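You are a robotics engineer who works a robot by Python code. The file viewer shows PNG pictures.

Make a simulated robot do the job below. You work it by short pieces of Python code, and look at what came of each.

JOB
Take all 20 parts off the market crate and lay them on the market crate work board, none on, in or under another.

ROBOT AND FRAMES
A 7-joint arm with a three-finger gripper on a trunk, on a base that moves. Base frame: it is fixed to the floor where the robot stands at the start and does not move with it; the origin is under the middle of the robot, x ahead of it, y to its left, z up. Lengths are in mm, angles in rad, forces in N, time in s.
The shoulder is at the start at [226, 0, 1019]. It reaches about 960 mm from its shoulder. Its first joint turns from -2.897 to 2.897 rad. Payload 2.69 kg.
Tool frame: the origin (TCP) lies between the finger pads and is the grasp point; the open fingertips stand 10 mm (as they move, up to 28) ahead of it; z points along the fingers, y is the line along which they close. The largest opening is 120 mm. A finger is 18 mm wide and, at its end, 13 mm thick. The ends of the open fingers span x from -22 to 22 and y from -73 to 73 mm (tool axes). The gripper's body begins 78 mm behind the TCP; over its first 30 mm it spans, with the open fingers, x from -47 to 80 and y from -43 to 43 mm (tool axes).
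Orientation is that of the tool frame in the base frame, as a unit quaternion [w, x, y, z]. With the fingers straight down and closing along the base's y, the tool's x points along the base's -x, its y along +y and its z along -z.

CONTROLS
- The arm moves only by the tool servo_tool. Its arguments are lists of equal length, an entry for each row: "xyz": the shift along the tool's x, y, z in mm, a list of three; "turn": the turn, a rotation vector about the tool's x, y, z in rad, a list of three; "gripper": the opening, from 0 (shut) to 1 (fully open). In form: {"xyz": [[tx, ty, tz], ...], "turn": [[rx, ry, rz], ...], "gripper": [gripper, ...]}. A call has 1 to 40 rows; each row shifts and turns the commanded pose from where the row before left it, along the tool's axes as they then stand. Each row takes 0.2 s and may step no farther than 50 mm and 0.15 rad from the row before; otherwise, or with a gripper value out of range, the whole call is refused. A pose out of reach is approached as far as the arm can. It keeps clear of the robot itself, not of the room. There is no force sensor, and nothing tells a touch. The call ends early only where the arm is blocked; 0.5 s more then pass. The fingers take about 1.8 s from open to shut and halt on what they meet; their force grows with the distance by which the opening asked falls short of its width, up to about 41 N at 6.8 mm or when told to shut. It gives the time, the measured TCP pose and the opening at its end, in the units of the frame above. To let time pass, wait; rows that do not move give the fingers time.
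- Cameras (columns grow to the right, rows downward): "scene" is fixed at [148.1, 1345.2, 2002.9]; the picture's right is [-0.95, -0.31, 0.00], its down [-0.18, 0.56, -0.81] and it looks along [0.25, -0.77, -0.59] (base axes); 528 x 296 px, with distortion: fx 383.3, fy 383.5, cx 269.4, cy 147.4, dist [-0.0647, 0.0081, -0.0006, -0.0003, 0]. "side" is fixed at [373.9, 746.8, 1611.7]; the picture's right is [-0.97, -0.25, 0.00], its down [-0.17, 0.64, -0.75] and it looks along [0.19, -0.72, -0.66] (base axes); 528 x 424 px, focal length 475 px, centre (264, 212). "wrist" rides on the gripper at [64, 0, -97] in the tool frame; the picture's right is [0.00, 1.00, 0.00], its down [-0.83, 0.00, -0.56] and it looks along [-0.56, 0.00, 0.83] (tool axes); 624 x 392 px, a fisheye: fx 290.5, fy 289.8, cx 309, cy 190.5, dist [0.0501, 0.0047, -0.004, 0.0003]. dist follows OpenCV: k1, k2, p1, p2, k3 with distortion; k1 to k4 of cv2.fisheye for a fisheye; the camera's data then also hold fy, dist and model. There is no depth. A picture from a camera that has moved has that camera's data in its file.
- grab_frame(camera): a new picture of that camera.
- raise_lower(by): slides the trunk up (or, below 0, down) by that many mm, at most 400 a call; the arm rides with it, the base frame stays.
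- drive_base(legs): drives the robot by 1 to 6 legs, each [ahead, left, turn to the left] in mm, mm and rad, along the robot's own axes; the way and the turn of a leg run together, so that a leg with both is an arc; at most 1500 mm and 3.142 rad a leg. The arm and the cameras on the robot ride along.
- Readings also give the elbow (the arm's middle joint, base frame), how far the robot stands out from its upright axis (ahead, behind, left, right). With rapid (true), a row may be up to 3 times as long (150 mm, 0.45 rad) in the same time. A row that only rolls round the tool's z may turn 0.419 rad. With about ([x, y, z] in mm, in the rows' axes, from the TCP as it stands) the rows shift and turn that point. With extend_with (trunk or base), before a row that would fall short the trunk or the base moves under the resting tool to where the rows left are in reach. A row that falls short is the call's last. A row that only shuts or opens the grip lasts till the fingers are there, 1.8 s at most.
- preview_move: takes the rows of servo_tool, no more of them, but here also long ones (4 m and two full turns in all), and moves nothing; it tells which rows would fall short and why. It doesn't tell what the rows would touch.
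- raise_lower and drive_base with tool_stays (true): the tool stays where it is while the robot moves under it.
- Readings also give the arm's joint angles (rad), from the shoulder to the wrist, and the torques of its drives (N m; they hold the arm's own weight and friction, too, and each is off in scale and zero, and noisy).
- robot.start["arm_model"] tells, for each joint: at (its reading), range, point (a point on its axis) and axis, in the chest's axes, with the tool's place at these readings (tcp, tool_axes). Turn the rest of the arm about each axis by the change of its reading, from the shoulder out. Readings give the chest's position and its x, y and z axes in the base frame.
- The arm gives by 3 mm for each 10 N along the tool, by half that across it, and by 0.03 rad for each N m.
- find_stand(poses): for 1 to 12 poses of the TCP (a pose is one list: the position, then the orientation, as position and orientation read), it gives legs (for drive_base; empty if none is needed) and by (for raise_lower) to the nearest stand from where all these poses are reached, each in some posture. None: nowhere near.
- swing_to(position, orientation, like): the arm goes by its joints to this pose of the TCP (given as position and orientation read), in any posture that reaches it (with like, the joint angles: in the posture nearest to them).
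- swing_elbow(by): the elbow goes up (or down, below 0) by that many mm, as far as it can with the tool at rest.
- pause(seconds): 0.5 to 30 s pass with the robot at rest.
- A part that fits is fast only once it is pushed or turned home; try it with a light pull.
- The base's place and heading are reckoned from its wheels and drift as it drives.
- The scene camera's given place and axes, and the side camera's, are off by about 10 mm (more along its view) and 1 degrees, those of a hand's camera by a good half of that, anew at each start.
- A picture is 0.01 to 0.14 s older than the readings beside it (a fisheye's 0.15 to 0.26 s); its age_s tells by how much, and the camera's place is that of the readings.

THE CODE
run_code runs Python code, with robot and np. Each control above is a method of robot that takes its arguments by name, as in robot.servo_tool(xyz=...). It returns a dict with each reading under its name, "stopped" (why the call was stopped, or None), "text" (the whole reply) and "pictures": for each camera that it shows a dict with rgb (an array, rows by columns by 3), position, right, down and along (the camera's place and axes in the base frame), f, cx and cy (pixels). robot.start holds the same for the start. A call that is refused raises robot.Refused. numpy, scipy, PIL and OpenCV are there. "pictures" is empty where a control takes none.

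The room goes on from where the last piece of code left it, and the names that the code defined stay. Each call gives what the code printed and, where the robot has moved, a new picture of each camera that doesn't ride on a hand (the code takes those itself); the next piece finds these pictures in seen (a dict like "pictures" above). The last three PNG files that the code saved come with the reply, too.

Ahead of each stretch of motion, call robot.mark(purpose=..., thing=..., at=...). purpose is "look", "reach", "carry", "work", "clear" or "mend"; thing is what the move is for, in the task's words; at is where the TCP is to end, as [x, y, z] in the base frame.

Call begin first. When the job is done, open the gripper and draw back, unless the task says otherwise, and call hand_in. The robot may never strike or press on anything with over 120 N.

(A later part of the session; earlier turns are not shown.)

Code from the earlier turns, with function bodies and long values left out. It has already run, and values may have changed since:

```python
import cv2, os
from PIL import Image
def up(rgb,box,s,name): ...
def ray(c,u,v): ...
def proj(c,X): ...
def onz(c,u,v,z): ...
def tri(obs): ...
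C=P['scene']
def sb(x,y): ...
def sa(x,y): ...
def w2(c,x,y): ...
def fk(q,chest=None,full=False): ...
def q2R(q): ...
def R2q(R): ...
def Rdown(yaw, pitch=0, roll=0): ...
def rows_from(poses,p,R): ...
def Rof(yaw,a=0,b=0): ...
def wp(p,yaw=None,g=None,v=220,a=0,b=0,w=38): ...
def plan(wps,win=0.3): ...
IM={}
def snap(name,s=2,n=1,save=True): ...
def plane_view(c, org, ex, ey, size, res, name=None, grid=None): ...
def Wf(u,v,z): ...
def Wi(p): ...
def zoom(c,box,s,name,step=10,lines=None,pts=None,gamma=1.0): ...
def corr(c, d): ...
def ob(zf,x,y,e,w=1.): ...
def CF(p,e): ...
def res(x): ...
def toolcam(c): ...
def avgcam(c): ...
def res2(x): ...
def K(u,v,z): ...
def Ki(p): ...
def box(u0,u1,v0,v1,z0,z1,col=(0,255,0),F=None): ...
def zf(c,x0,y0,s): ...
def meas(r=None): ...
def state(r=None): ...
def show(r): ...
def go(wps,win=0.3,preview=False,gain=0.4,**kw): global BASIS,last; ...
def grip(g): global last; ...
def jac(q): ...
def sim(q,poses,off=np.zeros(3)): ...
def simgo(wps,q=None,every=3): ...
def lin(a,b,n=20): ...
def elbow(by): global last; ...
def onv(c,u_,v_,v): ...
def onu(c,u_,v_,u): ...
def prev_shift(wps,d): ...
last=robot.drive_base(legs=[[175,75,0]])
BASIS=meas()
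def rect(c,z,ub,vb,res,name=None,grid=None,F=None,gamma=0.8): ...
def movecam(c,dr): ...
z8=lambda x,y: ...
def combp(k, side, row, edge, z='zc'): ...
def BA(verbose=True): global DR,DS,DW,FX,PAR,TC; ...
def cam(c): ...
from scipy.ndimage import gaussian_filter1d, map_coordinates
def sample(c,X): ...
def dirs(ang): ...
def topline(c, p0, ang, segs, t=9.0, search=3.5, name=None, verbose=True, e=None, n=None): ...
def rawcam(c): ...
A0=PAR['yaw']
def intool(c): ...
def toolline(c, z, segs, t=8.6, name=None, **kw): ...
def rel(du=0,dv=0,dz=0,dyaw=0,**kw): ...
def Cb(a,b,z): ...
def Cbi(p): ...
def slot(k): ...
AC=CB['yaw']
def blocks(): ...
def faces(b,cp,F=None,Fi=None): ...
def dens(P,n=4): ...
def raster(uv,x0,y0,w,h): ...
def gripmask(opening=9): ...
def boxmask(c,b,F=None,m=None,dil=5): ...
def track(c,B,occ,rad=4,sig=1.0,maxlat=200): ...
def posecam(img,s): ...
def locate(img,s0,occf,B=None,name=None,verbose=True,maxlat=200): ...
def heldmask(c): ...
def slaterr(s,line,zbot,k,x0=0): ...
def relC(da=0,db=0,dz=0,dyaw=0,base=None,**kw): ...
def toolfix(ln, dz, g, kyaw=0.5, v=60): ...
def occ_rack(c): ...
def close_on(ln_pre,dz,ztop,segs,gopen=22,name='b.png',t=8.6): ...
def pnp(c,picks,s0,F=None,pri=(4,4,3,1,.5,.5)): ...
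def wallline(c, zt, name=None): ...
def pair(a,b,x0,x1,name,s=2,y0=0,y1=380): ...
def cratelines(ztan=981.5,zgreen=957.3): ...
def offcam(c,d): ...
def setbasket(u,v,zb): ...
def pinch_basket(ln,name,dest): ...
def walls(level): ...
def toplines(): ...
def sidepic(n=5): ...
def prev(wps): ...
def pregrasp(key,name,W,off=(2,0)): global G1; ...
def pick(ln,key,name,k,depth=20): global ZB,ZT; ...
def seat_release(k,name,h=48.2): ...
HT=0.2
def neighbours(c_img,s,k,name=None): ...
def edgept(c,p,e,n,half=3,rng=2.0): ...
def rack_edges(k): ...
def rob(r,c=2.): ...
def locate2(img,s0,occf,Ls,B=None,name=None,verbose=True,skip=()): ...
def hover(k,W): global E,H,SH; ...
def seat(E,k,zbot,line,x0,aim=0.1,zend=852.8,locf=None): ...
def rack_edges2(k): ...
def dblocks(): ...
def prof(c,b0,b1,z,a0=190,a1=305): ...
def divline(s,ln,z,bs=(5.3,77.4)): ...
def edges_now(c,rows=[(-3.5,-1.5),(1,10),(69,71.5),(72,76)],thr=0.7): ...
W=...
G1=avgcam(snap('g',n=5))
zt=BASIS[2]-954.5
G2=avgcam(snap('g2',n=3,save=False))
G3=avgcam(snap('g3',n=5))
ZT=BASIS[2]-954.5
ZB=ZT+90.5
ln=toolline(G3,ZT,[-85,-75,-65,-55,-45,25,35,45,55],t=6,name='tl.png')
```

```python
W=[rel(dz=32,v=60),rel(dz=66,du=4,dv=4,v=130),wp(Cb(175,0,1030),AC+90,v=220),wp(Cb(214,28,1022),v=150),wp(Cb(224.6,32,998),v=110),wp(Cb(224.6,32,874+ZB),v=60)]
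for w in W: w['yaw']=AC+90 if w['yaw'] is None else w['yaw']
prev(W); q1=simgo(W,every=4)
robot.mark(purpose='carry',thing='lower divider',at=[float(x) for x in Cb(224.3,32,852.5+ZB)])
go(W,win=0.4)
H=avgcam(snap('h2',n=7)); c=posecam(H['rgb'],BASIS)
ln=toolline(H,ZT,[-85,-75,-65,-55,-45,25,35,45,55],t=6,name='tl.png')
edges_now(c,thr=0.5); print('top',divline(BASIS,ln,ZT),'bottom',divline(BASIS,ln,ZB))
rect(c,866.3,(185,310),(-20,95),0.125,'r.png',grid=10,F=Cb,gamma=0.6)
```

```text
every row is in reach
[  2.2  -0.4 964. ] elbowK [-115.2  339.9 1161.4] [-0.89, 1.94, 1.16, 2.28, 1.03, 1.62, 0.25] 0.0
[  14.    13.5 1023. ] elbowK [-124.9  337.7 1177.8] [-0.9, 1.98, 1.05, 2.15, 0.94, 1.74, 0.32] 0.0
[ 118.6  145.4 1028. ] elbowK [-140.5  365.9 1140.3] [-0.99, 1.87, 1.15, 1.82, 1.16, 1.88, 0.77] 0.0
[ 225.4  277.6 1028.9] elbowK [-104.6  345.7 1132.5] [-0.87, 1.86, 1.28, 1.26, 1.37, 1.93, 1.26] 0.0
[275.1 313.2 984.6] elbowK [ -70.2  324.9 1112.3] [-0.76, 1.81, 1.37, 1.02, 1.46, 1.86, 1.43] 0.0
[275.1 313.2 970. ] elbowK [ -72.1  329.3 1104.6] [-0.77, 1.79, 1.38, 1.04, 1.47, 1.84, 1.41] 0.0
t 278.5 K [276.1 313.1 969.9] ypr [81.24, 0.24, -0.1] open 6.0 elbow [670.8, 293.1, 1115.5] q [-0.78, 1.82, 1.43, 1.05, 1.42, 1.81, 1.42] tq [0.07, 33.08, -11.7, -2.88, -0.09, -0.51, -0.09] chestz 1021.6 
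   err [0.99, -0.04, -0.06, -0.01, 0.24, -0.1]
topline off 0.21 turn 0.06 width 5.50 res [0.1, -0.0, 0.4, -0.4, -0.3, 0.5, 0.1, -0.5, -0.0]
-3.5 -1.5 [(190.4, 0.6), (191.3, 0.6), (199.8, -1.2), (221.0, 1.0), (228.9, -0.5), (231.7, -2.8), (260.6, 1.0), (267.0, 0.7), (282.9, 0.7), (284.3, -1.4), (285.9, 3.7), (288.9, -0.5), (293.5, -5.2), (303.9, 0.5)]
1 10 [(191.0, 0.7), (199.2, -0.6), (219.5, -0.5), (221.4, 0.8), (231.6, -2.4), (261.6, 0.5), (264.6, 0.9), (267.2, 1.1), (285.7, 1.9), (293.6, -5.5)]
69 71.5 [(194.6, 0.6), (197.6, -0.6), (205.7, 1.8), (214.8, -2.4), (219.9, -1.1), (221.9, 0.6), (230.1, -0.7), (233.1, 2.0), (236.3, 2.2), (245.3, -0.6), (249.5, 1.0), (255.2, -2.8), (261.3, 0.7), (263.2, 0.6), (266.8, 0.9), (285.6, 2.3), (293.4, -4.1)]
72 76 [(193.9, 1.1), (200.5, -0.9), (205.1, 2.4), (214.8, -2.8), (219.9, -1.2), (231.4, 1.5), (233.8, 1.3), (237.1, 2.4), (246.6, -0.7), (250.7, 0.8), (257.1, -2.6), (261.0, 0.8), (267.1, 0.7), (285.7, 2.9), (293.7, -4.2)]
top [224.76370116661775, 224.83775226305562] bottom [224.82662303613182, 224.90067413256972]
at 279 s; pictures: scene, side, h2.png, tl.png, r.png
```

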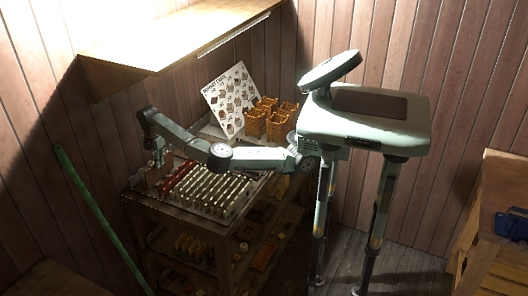

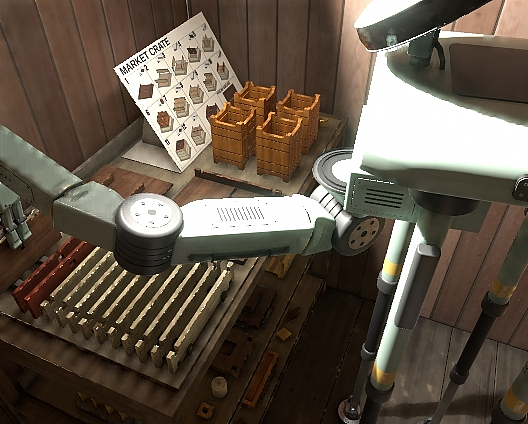

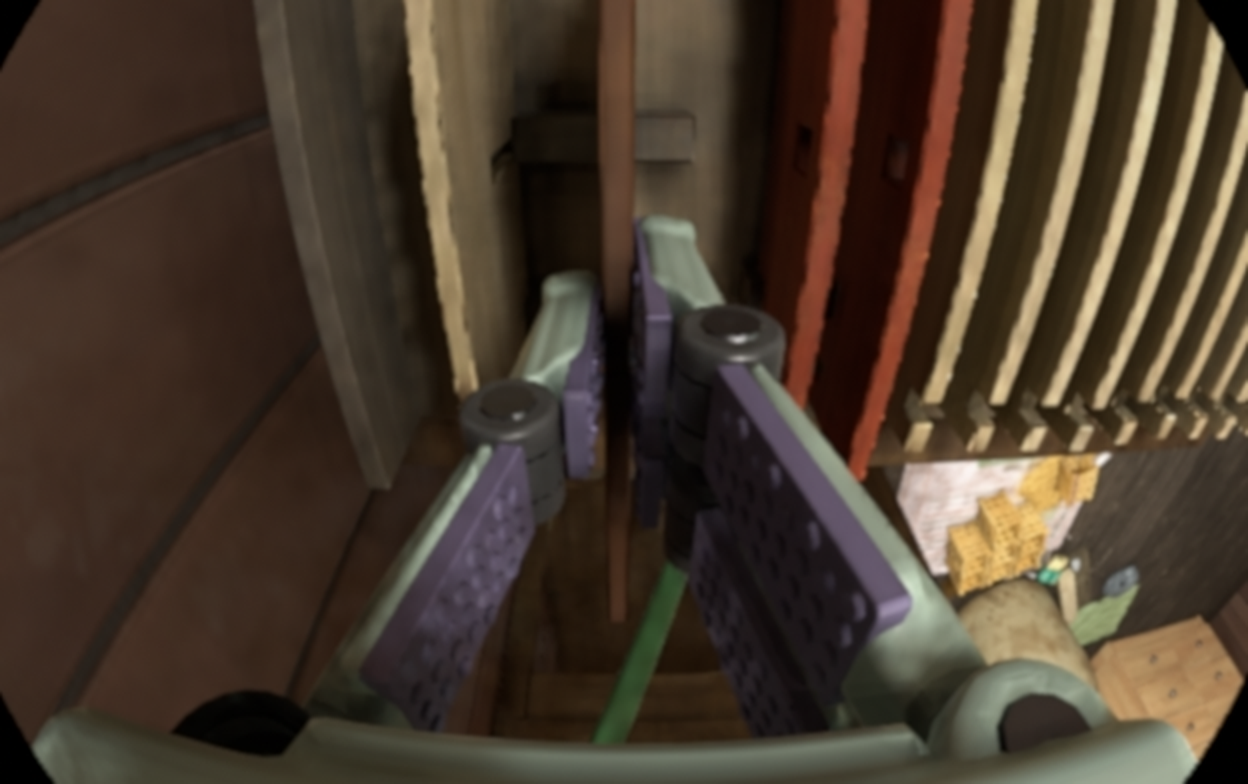

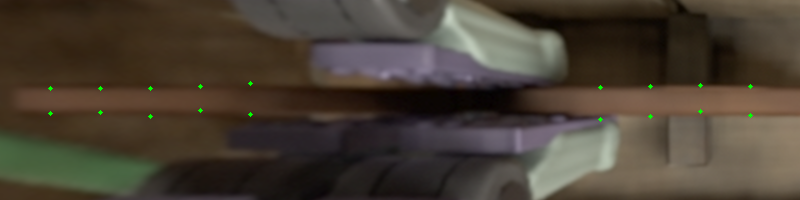

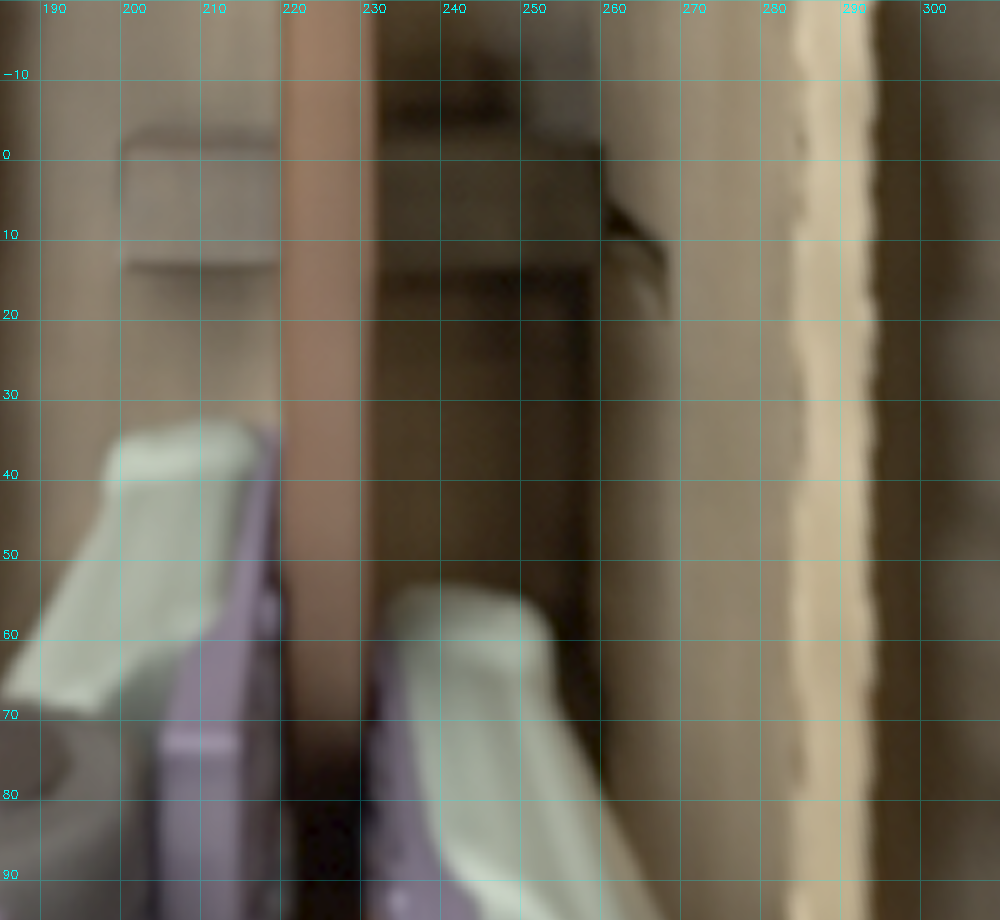

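```python
print(topline(c,Cb(slot(11),0,906.2),AC+90,[-30,-15,0,15,30,45,60,75,90],t=8.6))
print(topline(c,Cb(slot(10),0,906.2),AC+90,[-30,-15,0,15,30,45,60,75,90],t=8.6))
c1=posecam(IM['h2']['rgb'],BASIS)
print(Cbi(BASIS[:3]),BASIS[3:6]-[AC+90,0,0])
a,p=prof(c,0,11,866.3,196,206); print(np.round(p.mean(1)[::4]).tolist())
a,p=prof(c,-1,4,866.3,256,266); print(np.round(p.mean(1)[::4]).tolist())
```

```text
topline off -0.01 turn -0.15 width 9.10 res [0.1, 0.6, -0.0, -0.2, -0.1, -0.4, 0.0, 0.3, 2.4]
(np.float64(-0.013775002072917628), np.float64(-0.1533503143519626), np.float64(9.099999999999968))
topline off 0.82 turn -0.38 width 8.90 res [-0.0, -0.0, 0.0, 0.1, 0.0, -0.1, 0.0, -0.1, 0.4]
(np.float64(0.824046991077025), np.float64(-0.3755364830805406), np.float64(8.89999999999997))
[225.   32.  969.9] [-0.   0.1 -0. ]
[82.0, 82.0, 83.0, 83.0, 83.0, 83.0, 82.0, 81.0, 78.0, 76.0, 74.0, 75.0, 76.0, 78.0, 79.0, 79.0, 79.0, 79.0, 79.0, 79.0, 79.0, 79.0, 79.0, 79.0, 78.0]
[13.0, 13.0, 13.0, 13.0, 13.0, 12.0, 11.0, 11.0, 10.0, 9.0, 10.0, 15.0, 21.0, 26.0, 31.0, 35.0, 37.0, 39.0, 40.0, 43.0, 45.0, 47.0, 49.0, 51.0, 53.0]
at 279 s; pictures: none, as the robot has not moved
```

```python
zb=BASIS[2]-ZB
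def endx(Hc):
    # far end of the held divider's top, along tool x: shows any slip in the fingers
    x=np.arange(-100,-75,0.1); X=np.stack([x,0*x,0*x+ZT],1)[None]+np.array([[0,y,0] for y in (-1,0,1)])[:,None]
    im,_=sample(intool(Hc),X); g=gaussian_filter1d(im.mean(0)[:,0],4,order=1); return float(x[np.argmax(g)])
x0=endx(H)
go([relC(da=-0.55,dz=-3,v=15),relC(da=-0.55,dz=860.5-zb,v=20)],win=0.2,gain=0)
H3=avgcam(snap('h3',n=3,save=False)); c=posecam(H3['rgb'],BASIS)
edges_now(c,rows=[(-3.5,-1.5),(1,10)],thr=0.5); x1=endx(H3)
ez=meas()[2]-BASIS[2]; print('ez',ez,'end',x0,x1)
if ez<1.2 and abs(x1-x0)<1.0:
    go([relC(dz=852.3-860.5,v=25)],win=0.2,gain=0)
    H3=avgcam(snap('h3',n=3,save=False)); c=posecam(H3['rgb'],BASIS)
    edges_now(c,rows=[(-3.5,-1.5),(1,10)],thr=0.5); print('end',endx(H3))
Image.fromarray(cv2.resize(np.hstack([H['rgb'][:,200:420],H3['rgb'][:,200:420]]),None,fx=2.5,fy=2.5,interpolation=cv2.INTER_CUBIC)).save('seat.png')
SP=sidepic(); zoom(SP,(0,170,130,320),7,'z1.png',gamma=0.6)
```

```text
t 279.8 K [273.6 313.9 956.4] ypr [81.24, 0.07, -0.09] open 6.0 elbow [667.3, 299.3, 1105.1] q [-0.79, 1.8, 1.44, 1.08, 1.43, 1.79, 1.4] tq [0.02, 32.69, -12.1, -2.91, -0.11, -0.54, -0.01] chestz 1021.6 
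   err [-1.3, 0.7, -0.06, -0.01, -0.02, -0.05]
-3.5 -1.5 [(190.5, 0.9), (199.4, -0.9), (220.9, 1.2), (228.3, -0.7), (230.5, -2.6), (260.7, 1.4), (264.5, 0.8), (267.7, 0.7), (287.3, 2.1), (297.1, -6.2), (303.7, 0.6)]
1 10 [(190.4, 0.8), (219.2, -0.7), (221.0, 0.9), (230.6, -2.4), (260.0, -0.6), (262.3, 0.7), (264.8, 1.1), (267.2, 0.9), (287.1, 1.2), (288.9, 1.6), (297.3, -5.3)]
ez -0.06000000000005912 end -91.70000000000047 -92.00000000000045
t 280.6 K [274.5 313.8 953.2] ypr [81.24, 0.14, -0.34] open 6.0 elbow [668.8, 300.7, 1103.9] q [-0.8, 1.79, 1.44, 1.09, 1.43, 1.78, 1.4] tq [0.4, 27.03, -8.53, -2.34, -0.23, -0.58, -0.05] chestz 1022.1 
   err [-0.38, 0.64, 4.94, -0.01, 0.04, -0.3]
-3.5 -1.5 [(190.5, 1.1), (201.1, 1.5), (208.8, -0.8), (219.6, -1.2), (221.2, 1.4), (227.8, -0.6), (230.2, -2.8), (261.1, 0.6), (263.9, 0.9), (267.4, 0.7), (288.1, 1.5), (290.1, 1.2), (298.7, -6.3), (303.3, 0.5)]
1 10 [(190.5, 1.1), (193.2, 0.5), (219.4, -0.9), (221.1, 1.2), (230.2, -2.6), (263.9, 1.2), (267.7, 1.0), (288.3, 2.1), (298.3, -6.4), (302.7, 0.6)]
end -92.10000000000045
at 281 s; pictures: scene, side, seat.png, z1.png
```

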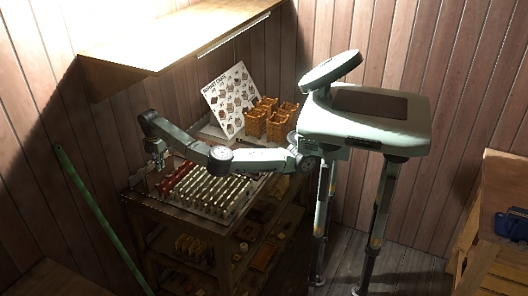

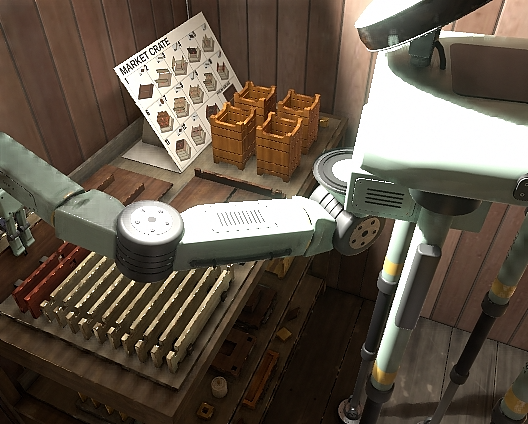

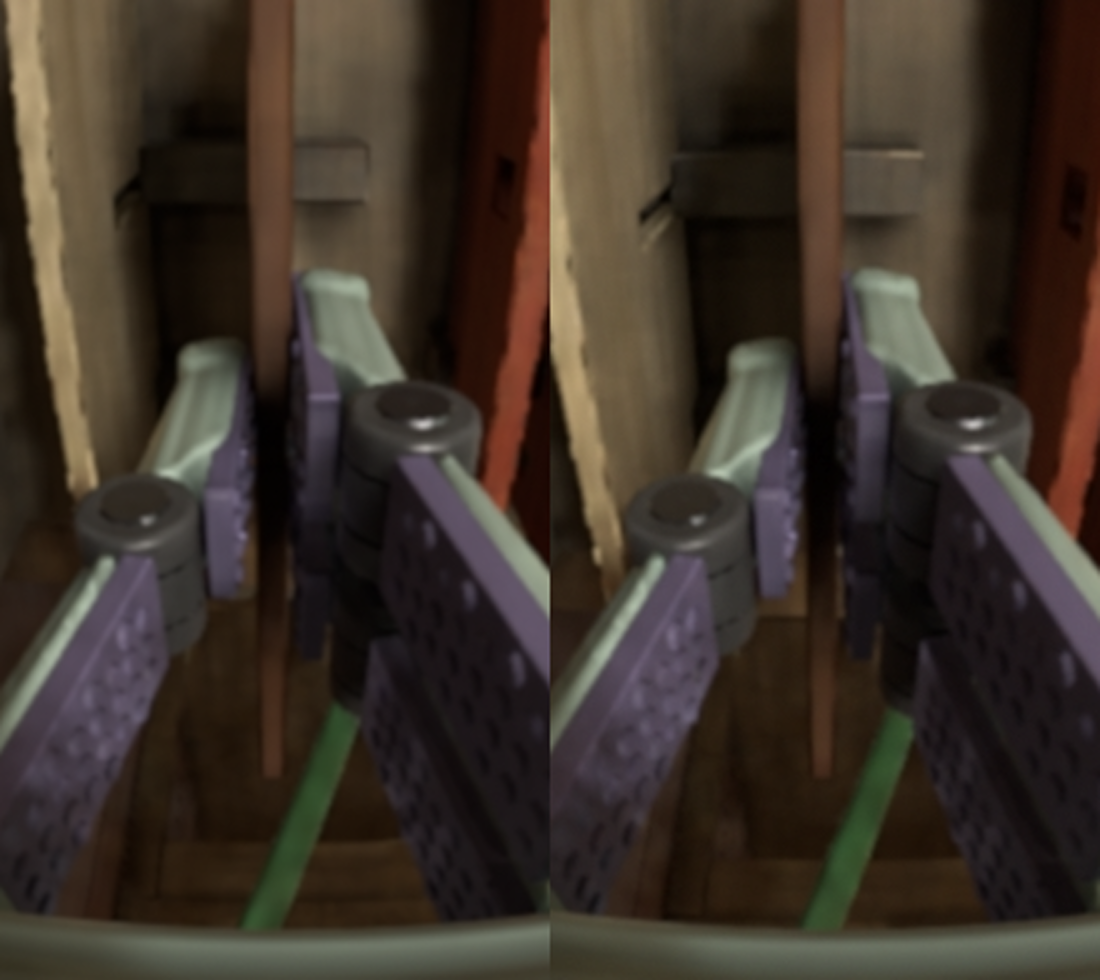

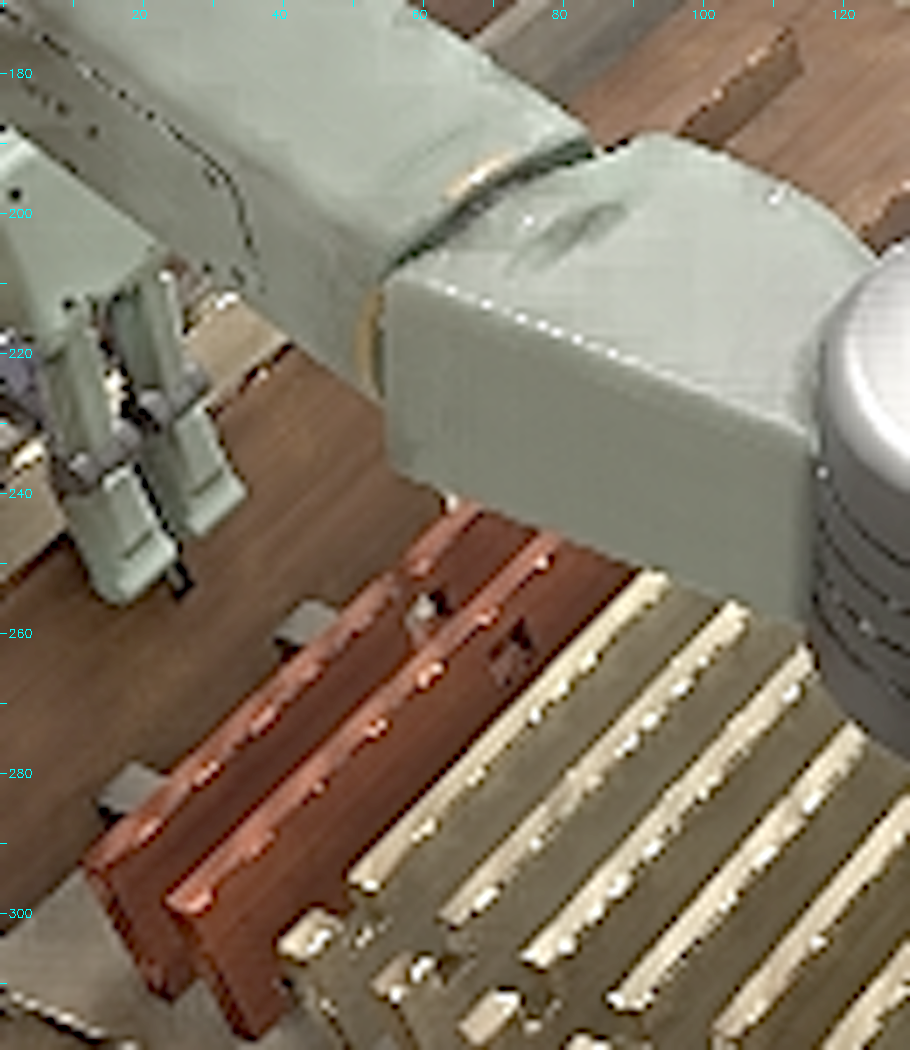

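```python
SP=sidepic(9)
L=[]
for b0 in (5.3,77.4):
    L+=box(200,221,b0-7.9,b0+7.9,851.5,866.3,col=(0,255,0),F=Cb)
for z,col in ((851.5,(255,0,0)),(866.3,(0,0,255)),(947.7,(255,255,0))):
    L.append((Cb(221.5,-61,z),Cb(221.5,125,z),col))
L+=[(Cb(slot(11)-4.4,-110,906.2),Cb(slot(11)-4.4,110,906.2),(0,255,255))]
zoom(SP,(0,205,80,325),10,'z1.png',gamma=0.6,lines=L)
zoom(SP,(0,205,80,325),10,'z2.png',gamma=0.6)
sc=dict(cam(C)) if 'C' in globals() else None
sc['rgb']=np.mean([robot.grab_frame(camera='scene')['pictures']['scene']['rgb'].astype(float) for i in range(9)],0).round().astype(np.uint8)
zoom(sc,(120,140,200,210),12,'z3.png',gamma=0.6)
```

```text
at 281 s; pictures: z1.png, z2.png, z3.png
```

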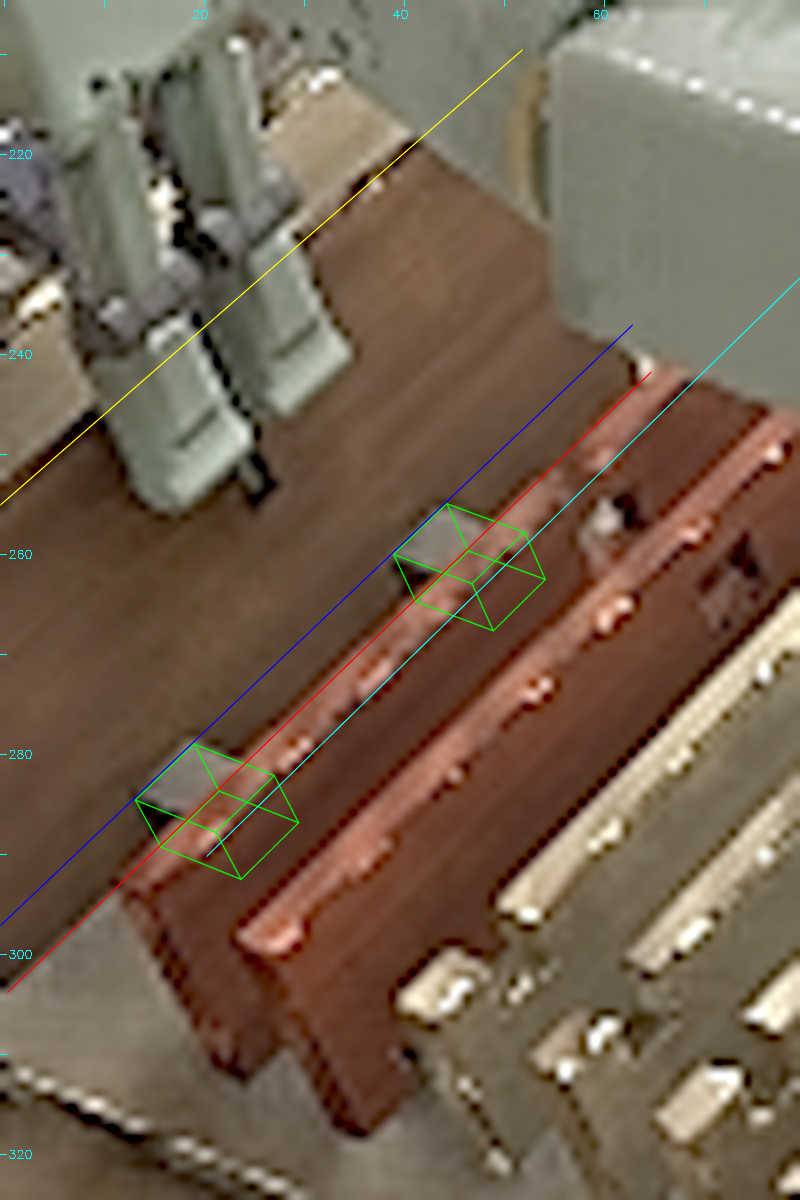

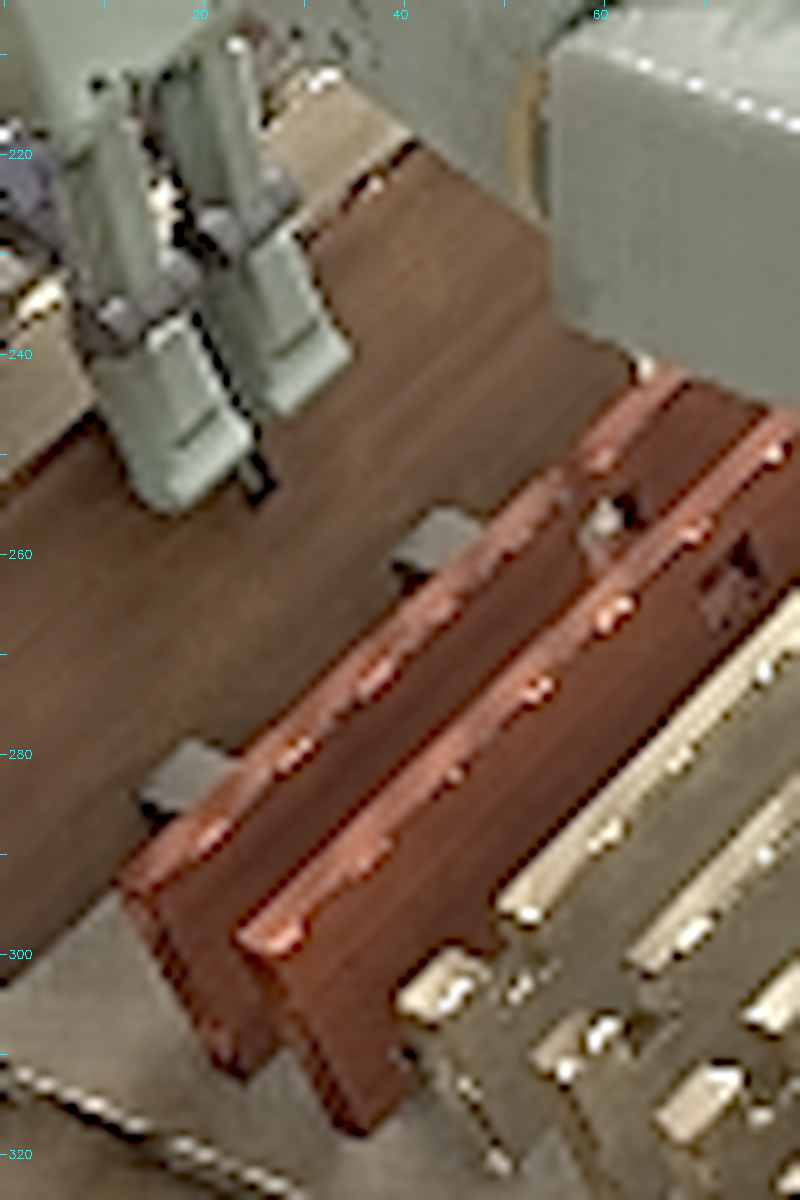

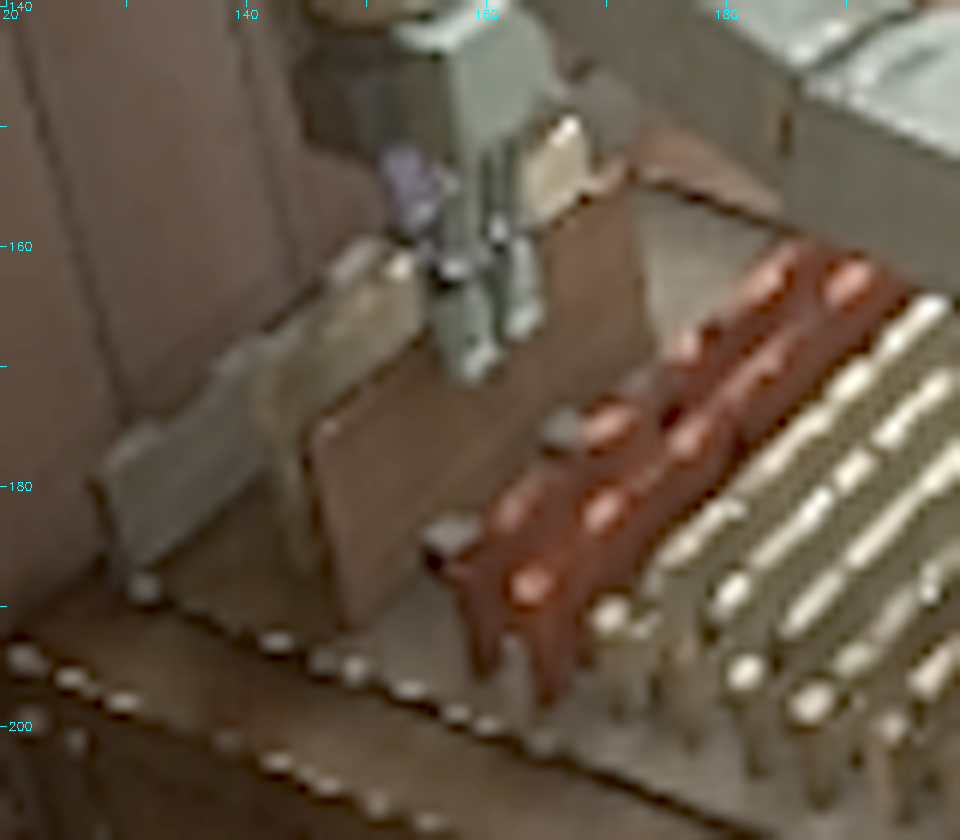

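```python
W=[relC(dz=16,g=14,v=70),relC(dz=52,g=14,v=130),wp(K(225,295,1050),A0+90,g=45,v=170),wp(K(40,240,1100),A0+90,g=120,v=200)]
prev(W); q1=simgo(W,every=3)
```

```text
every row is in reach
[274.9 313.2 952.5] elbowK [ -76.9  335.1 1105.6] [-0.8, 1.79, 1.44, 1.09, 1.43, 1.79, 1.4] 0.0
[ 264.3  309.3 1009.9] elbowK [ -79.7  326.9 1134.2] [-0.79, 1.87, 1.4, 1.05, 1.39, 1.87, 1.41] 0.0
[ 196.2  286.4 1057.8] elbowK [-132.4  354.9 1158.2] [-0.96, 1.93, 1.28, 1.32, 1.27, 1.93, 1.26] 0.0
[ 106.1  259.6 1082.1] elbowK [-200.4  381.7 1169.1] [-1.18, 1.95, 1.13, 1.64, 1.13, 1.95, 1.09] 0.0
[  40.  240. 1100.] elbowK [-247.3  391.  1175.6] [-1.32, 1.96, 1.0, 1.82, 1.01, 1.98, 0.99] 0.0
at 281 s; pictures: scene, side
```

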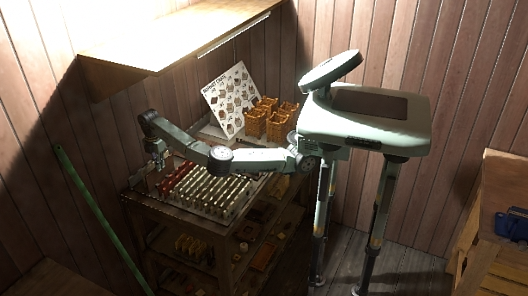

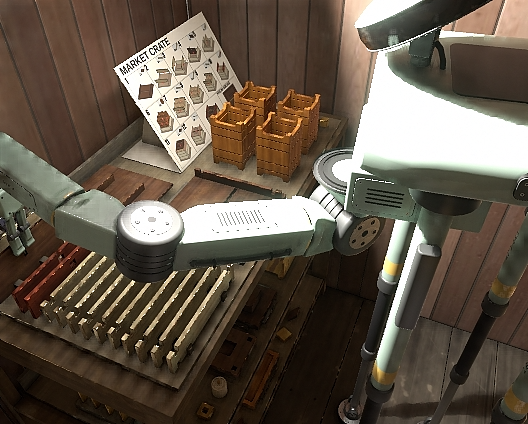

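```python
PF=K(60,200,1100)
robot.mark(purpose='clear',thing='lower divider',at=[float(x) for x in PF])
go([relC(dz=3.5,g=14,v=12)],win=0.1,gain=0)
if last['opening']<11: grip(14)
W=[relC(dz=12,g=14,v=70),relC(dz=48,g=14,v=130),wp(K(225,290,1050),A0+90,g=45,v=170),wp(PF,A0+90,g=120,v=200)]
go(W,win=0.4)
F1=avgcam(snap('fin',n=5))
SP=sidepic(9); zoom(SP,(0,60,360,400),3,'z1.png',gamma=0.7)
sc['rgb']=np.mean([robot.grab_frame(camera='scene')['pictures']['scene']['rgb'].astype(float) for i in range(9)],0).round().astype(np.uint8)
zoom(sc,(110,60,320,240),6,'z3.png',gamma=0.65)
```

```text
t 281.5 K [275.2 313.4 951.3] ypr [81.08, 0.16, -0.01] open 13.9 elbow [668.6, 296.5, 1106.0] q [-0.8, 1.79, 1.44, 1.09, 1.43, 1.79, 1.4] tq [0.66, 32.78, -11.49, -2.9, -0.28, -0.6, -0.05] chestz 1021.3 
   err [0.29, 0.25, -0.46, -0.17, 0.07, 0.03]
t 284.9 K [  59.   200.2 1100.3] ypr [80.92, -0.32, 0.03] open 119.7 elbow [543.6, 362.6, 1181.4] q [-1.21, 1.99, 1.02, 1.81, 1.0, 1.96, 0.9] tq [1.14, 19.89, -10.37, -8.27, -0.26, -0.46, -0.09] chestz 1021.3 
   err [-0.98, 0.2, 0.3, 0.19, -0.32, 0.03]
at 285 s; pictures: scene, side, fin.png, z1.png, z3.png
```

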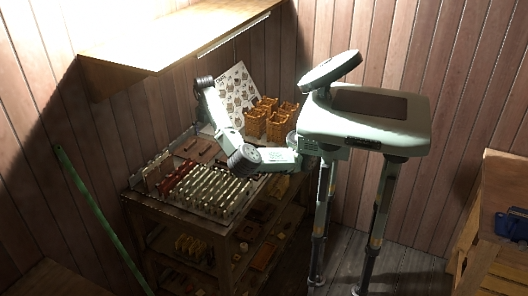

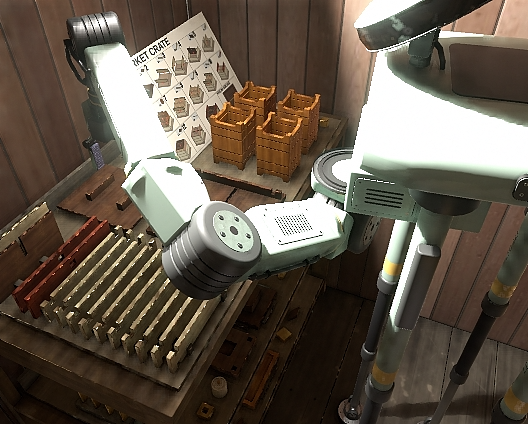

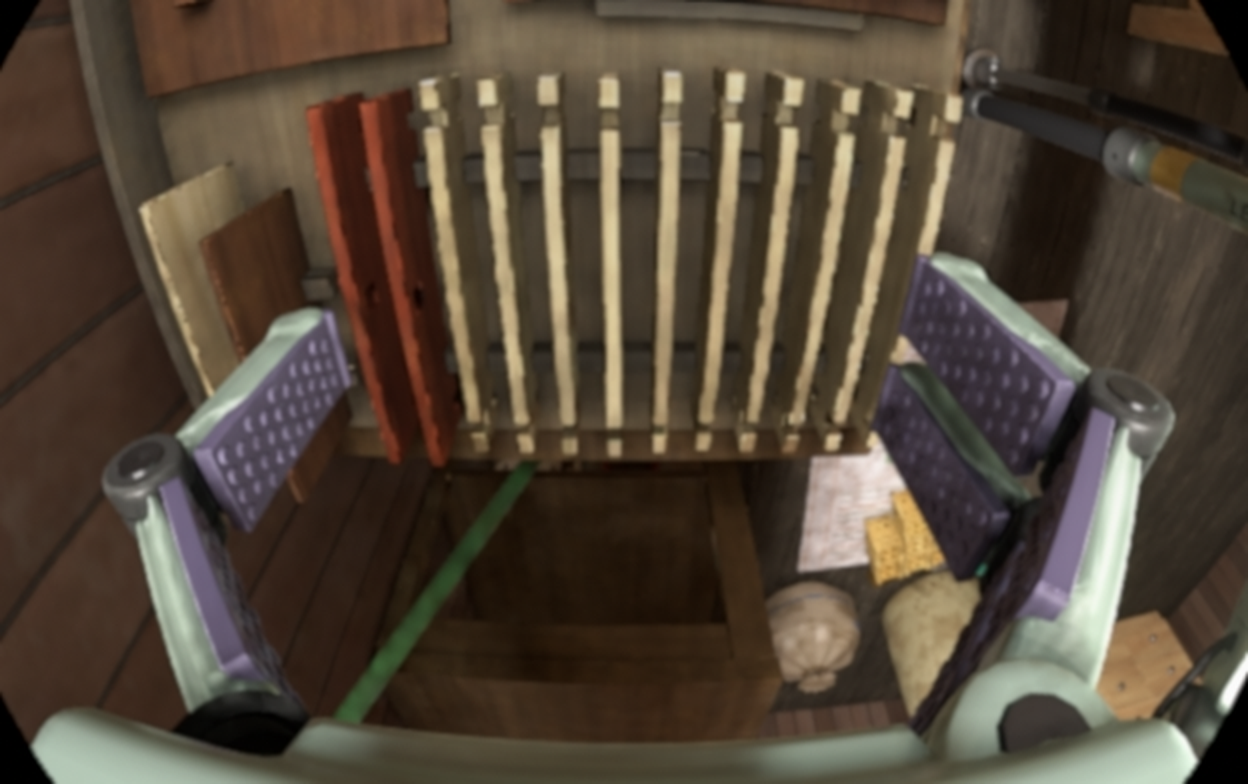

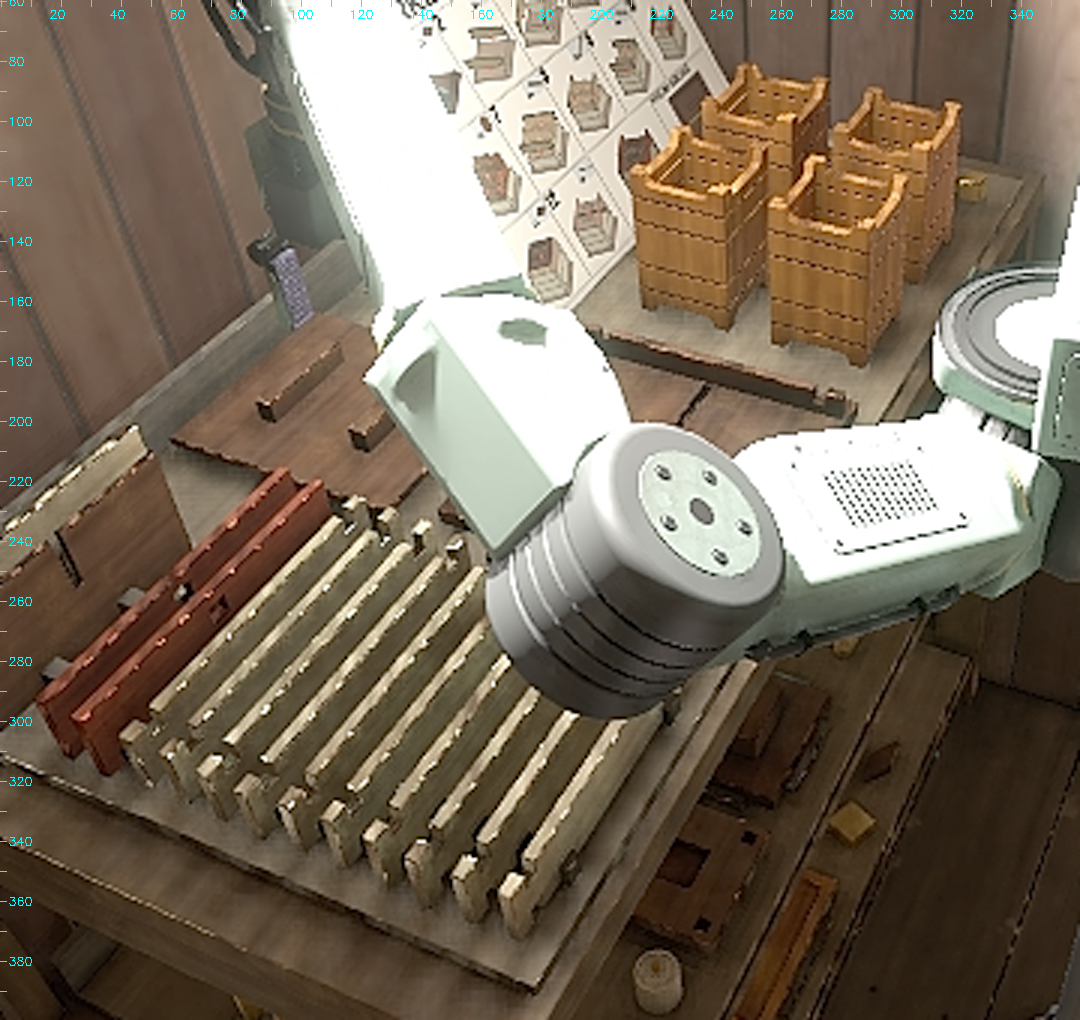

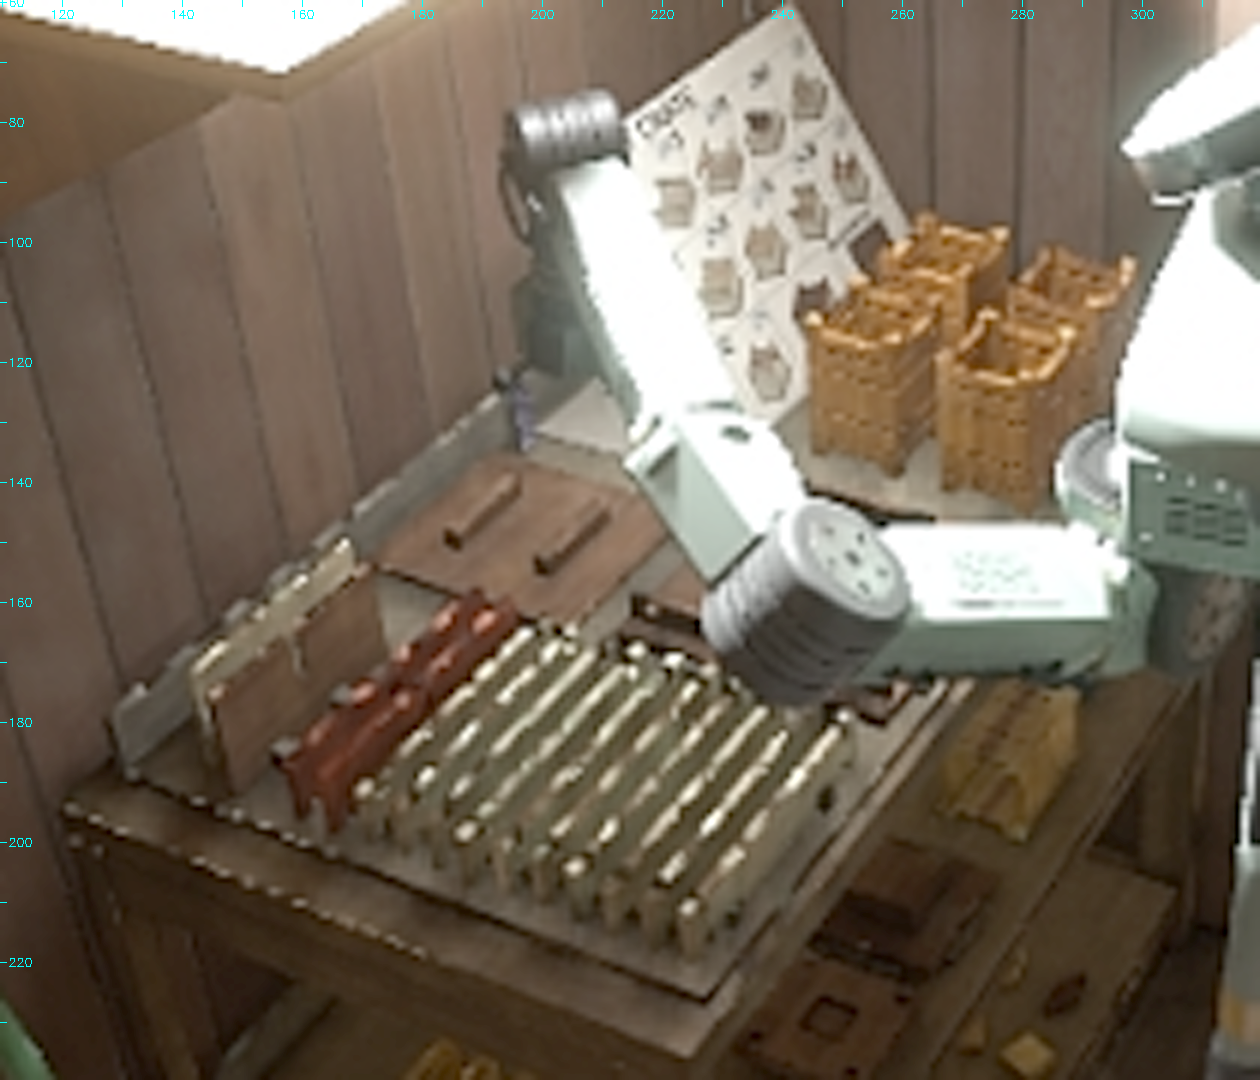

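Request:
hand_in()

```text
Handed in.
```

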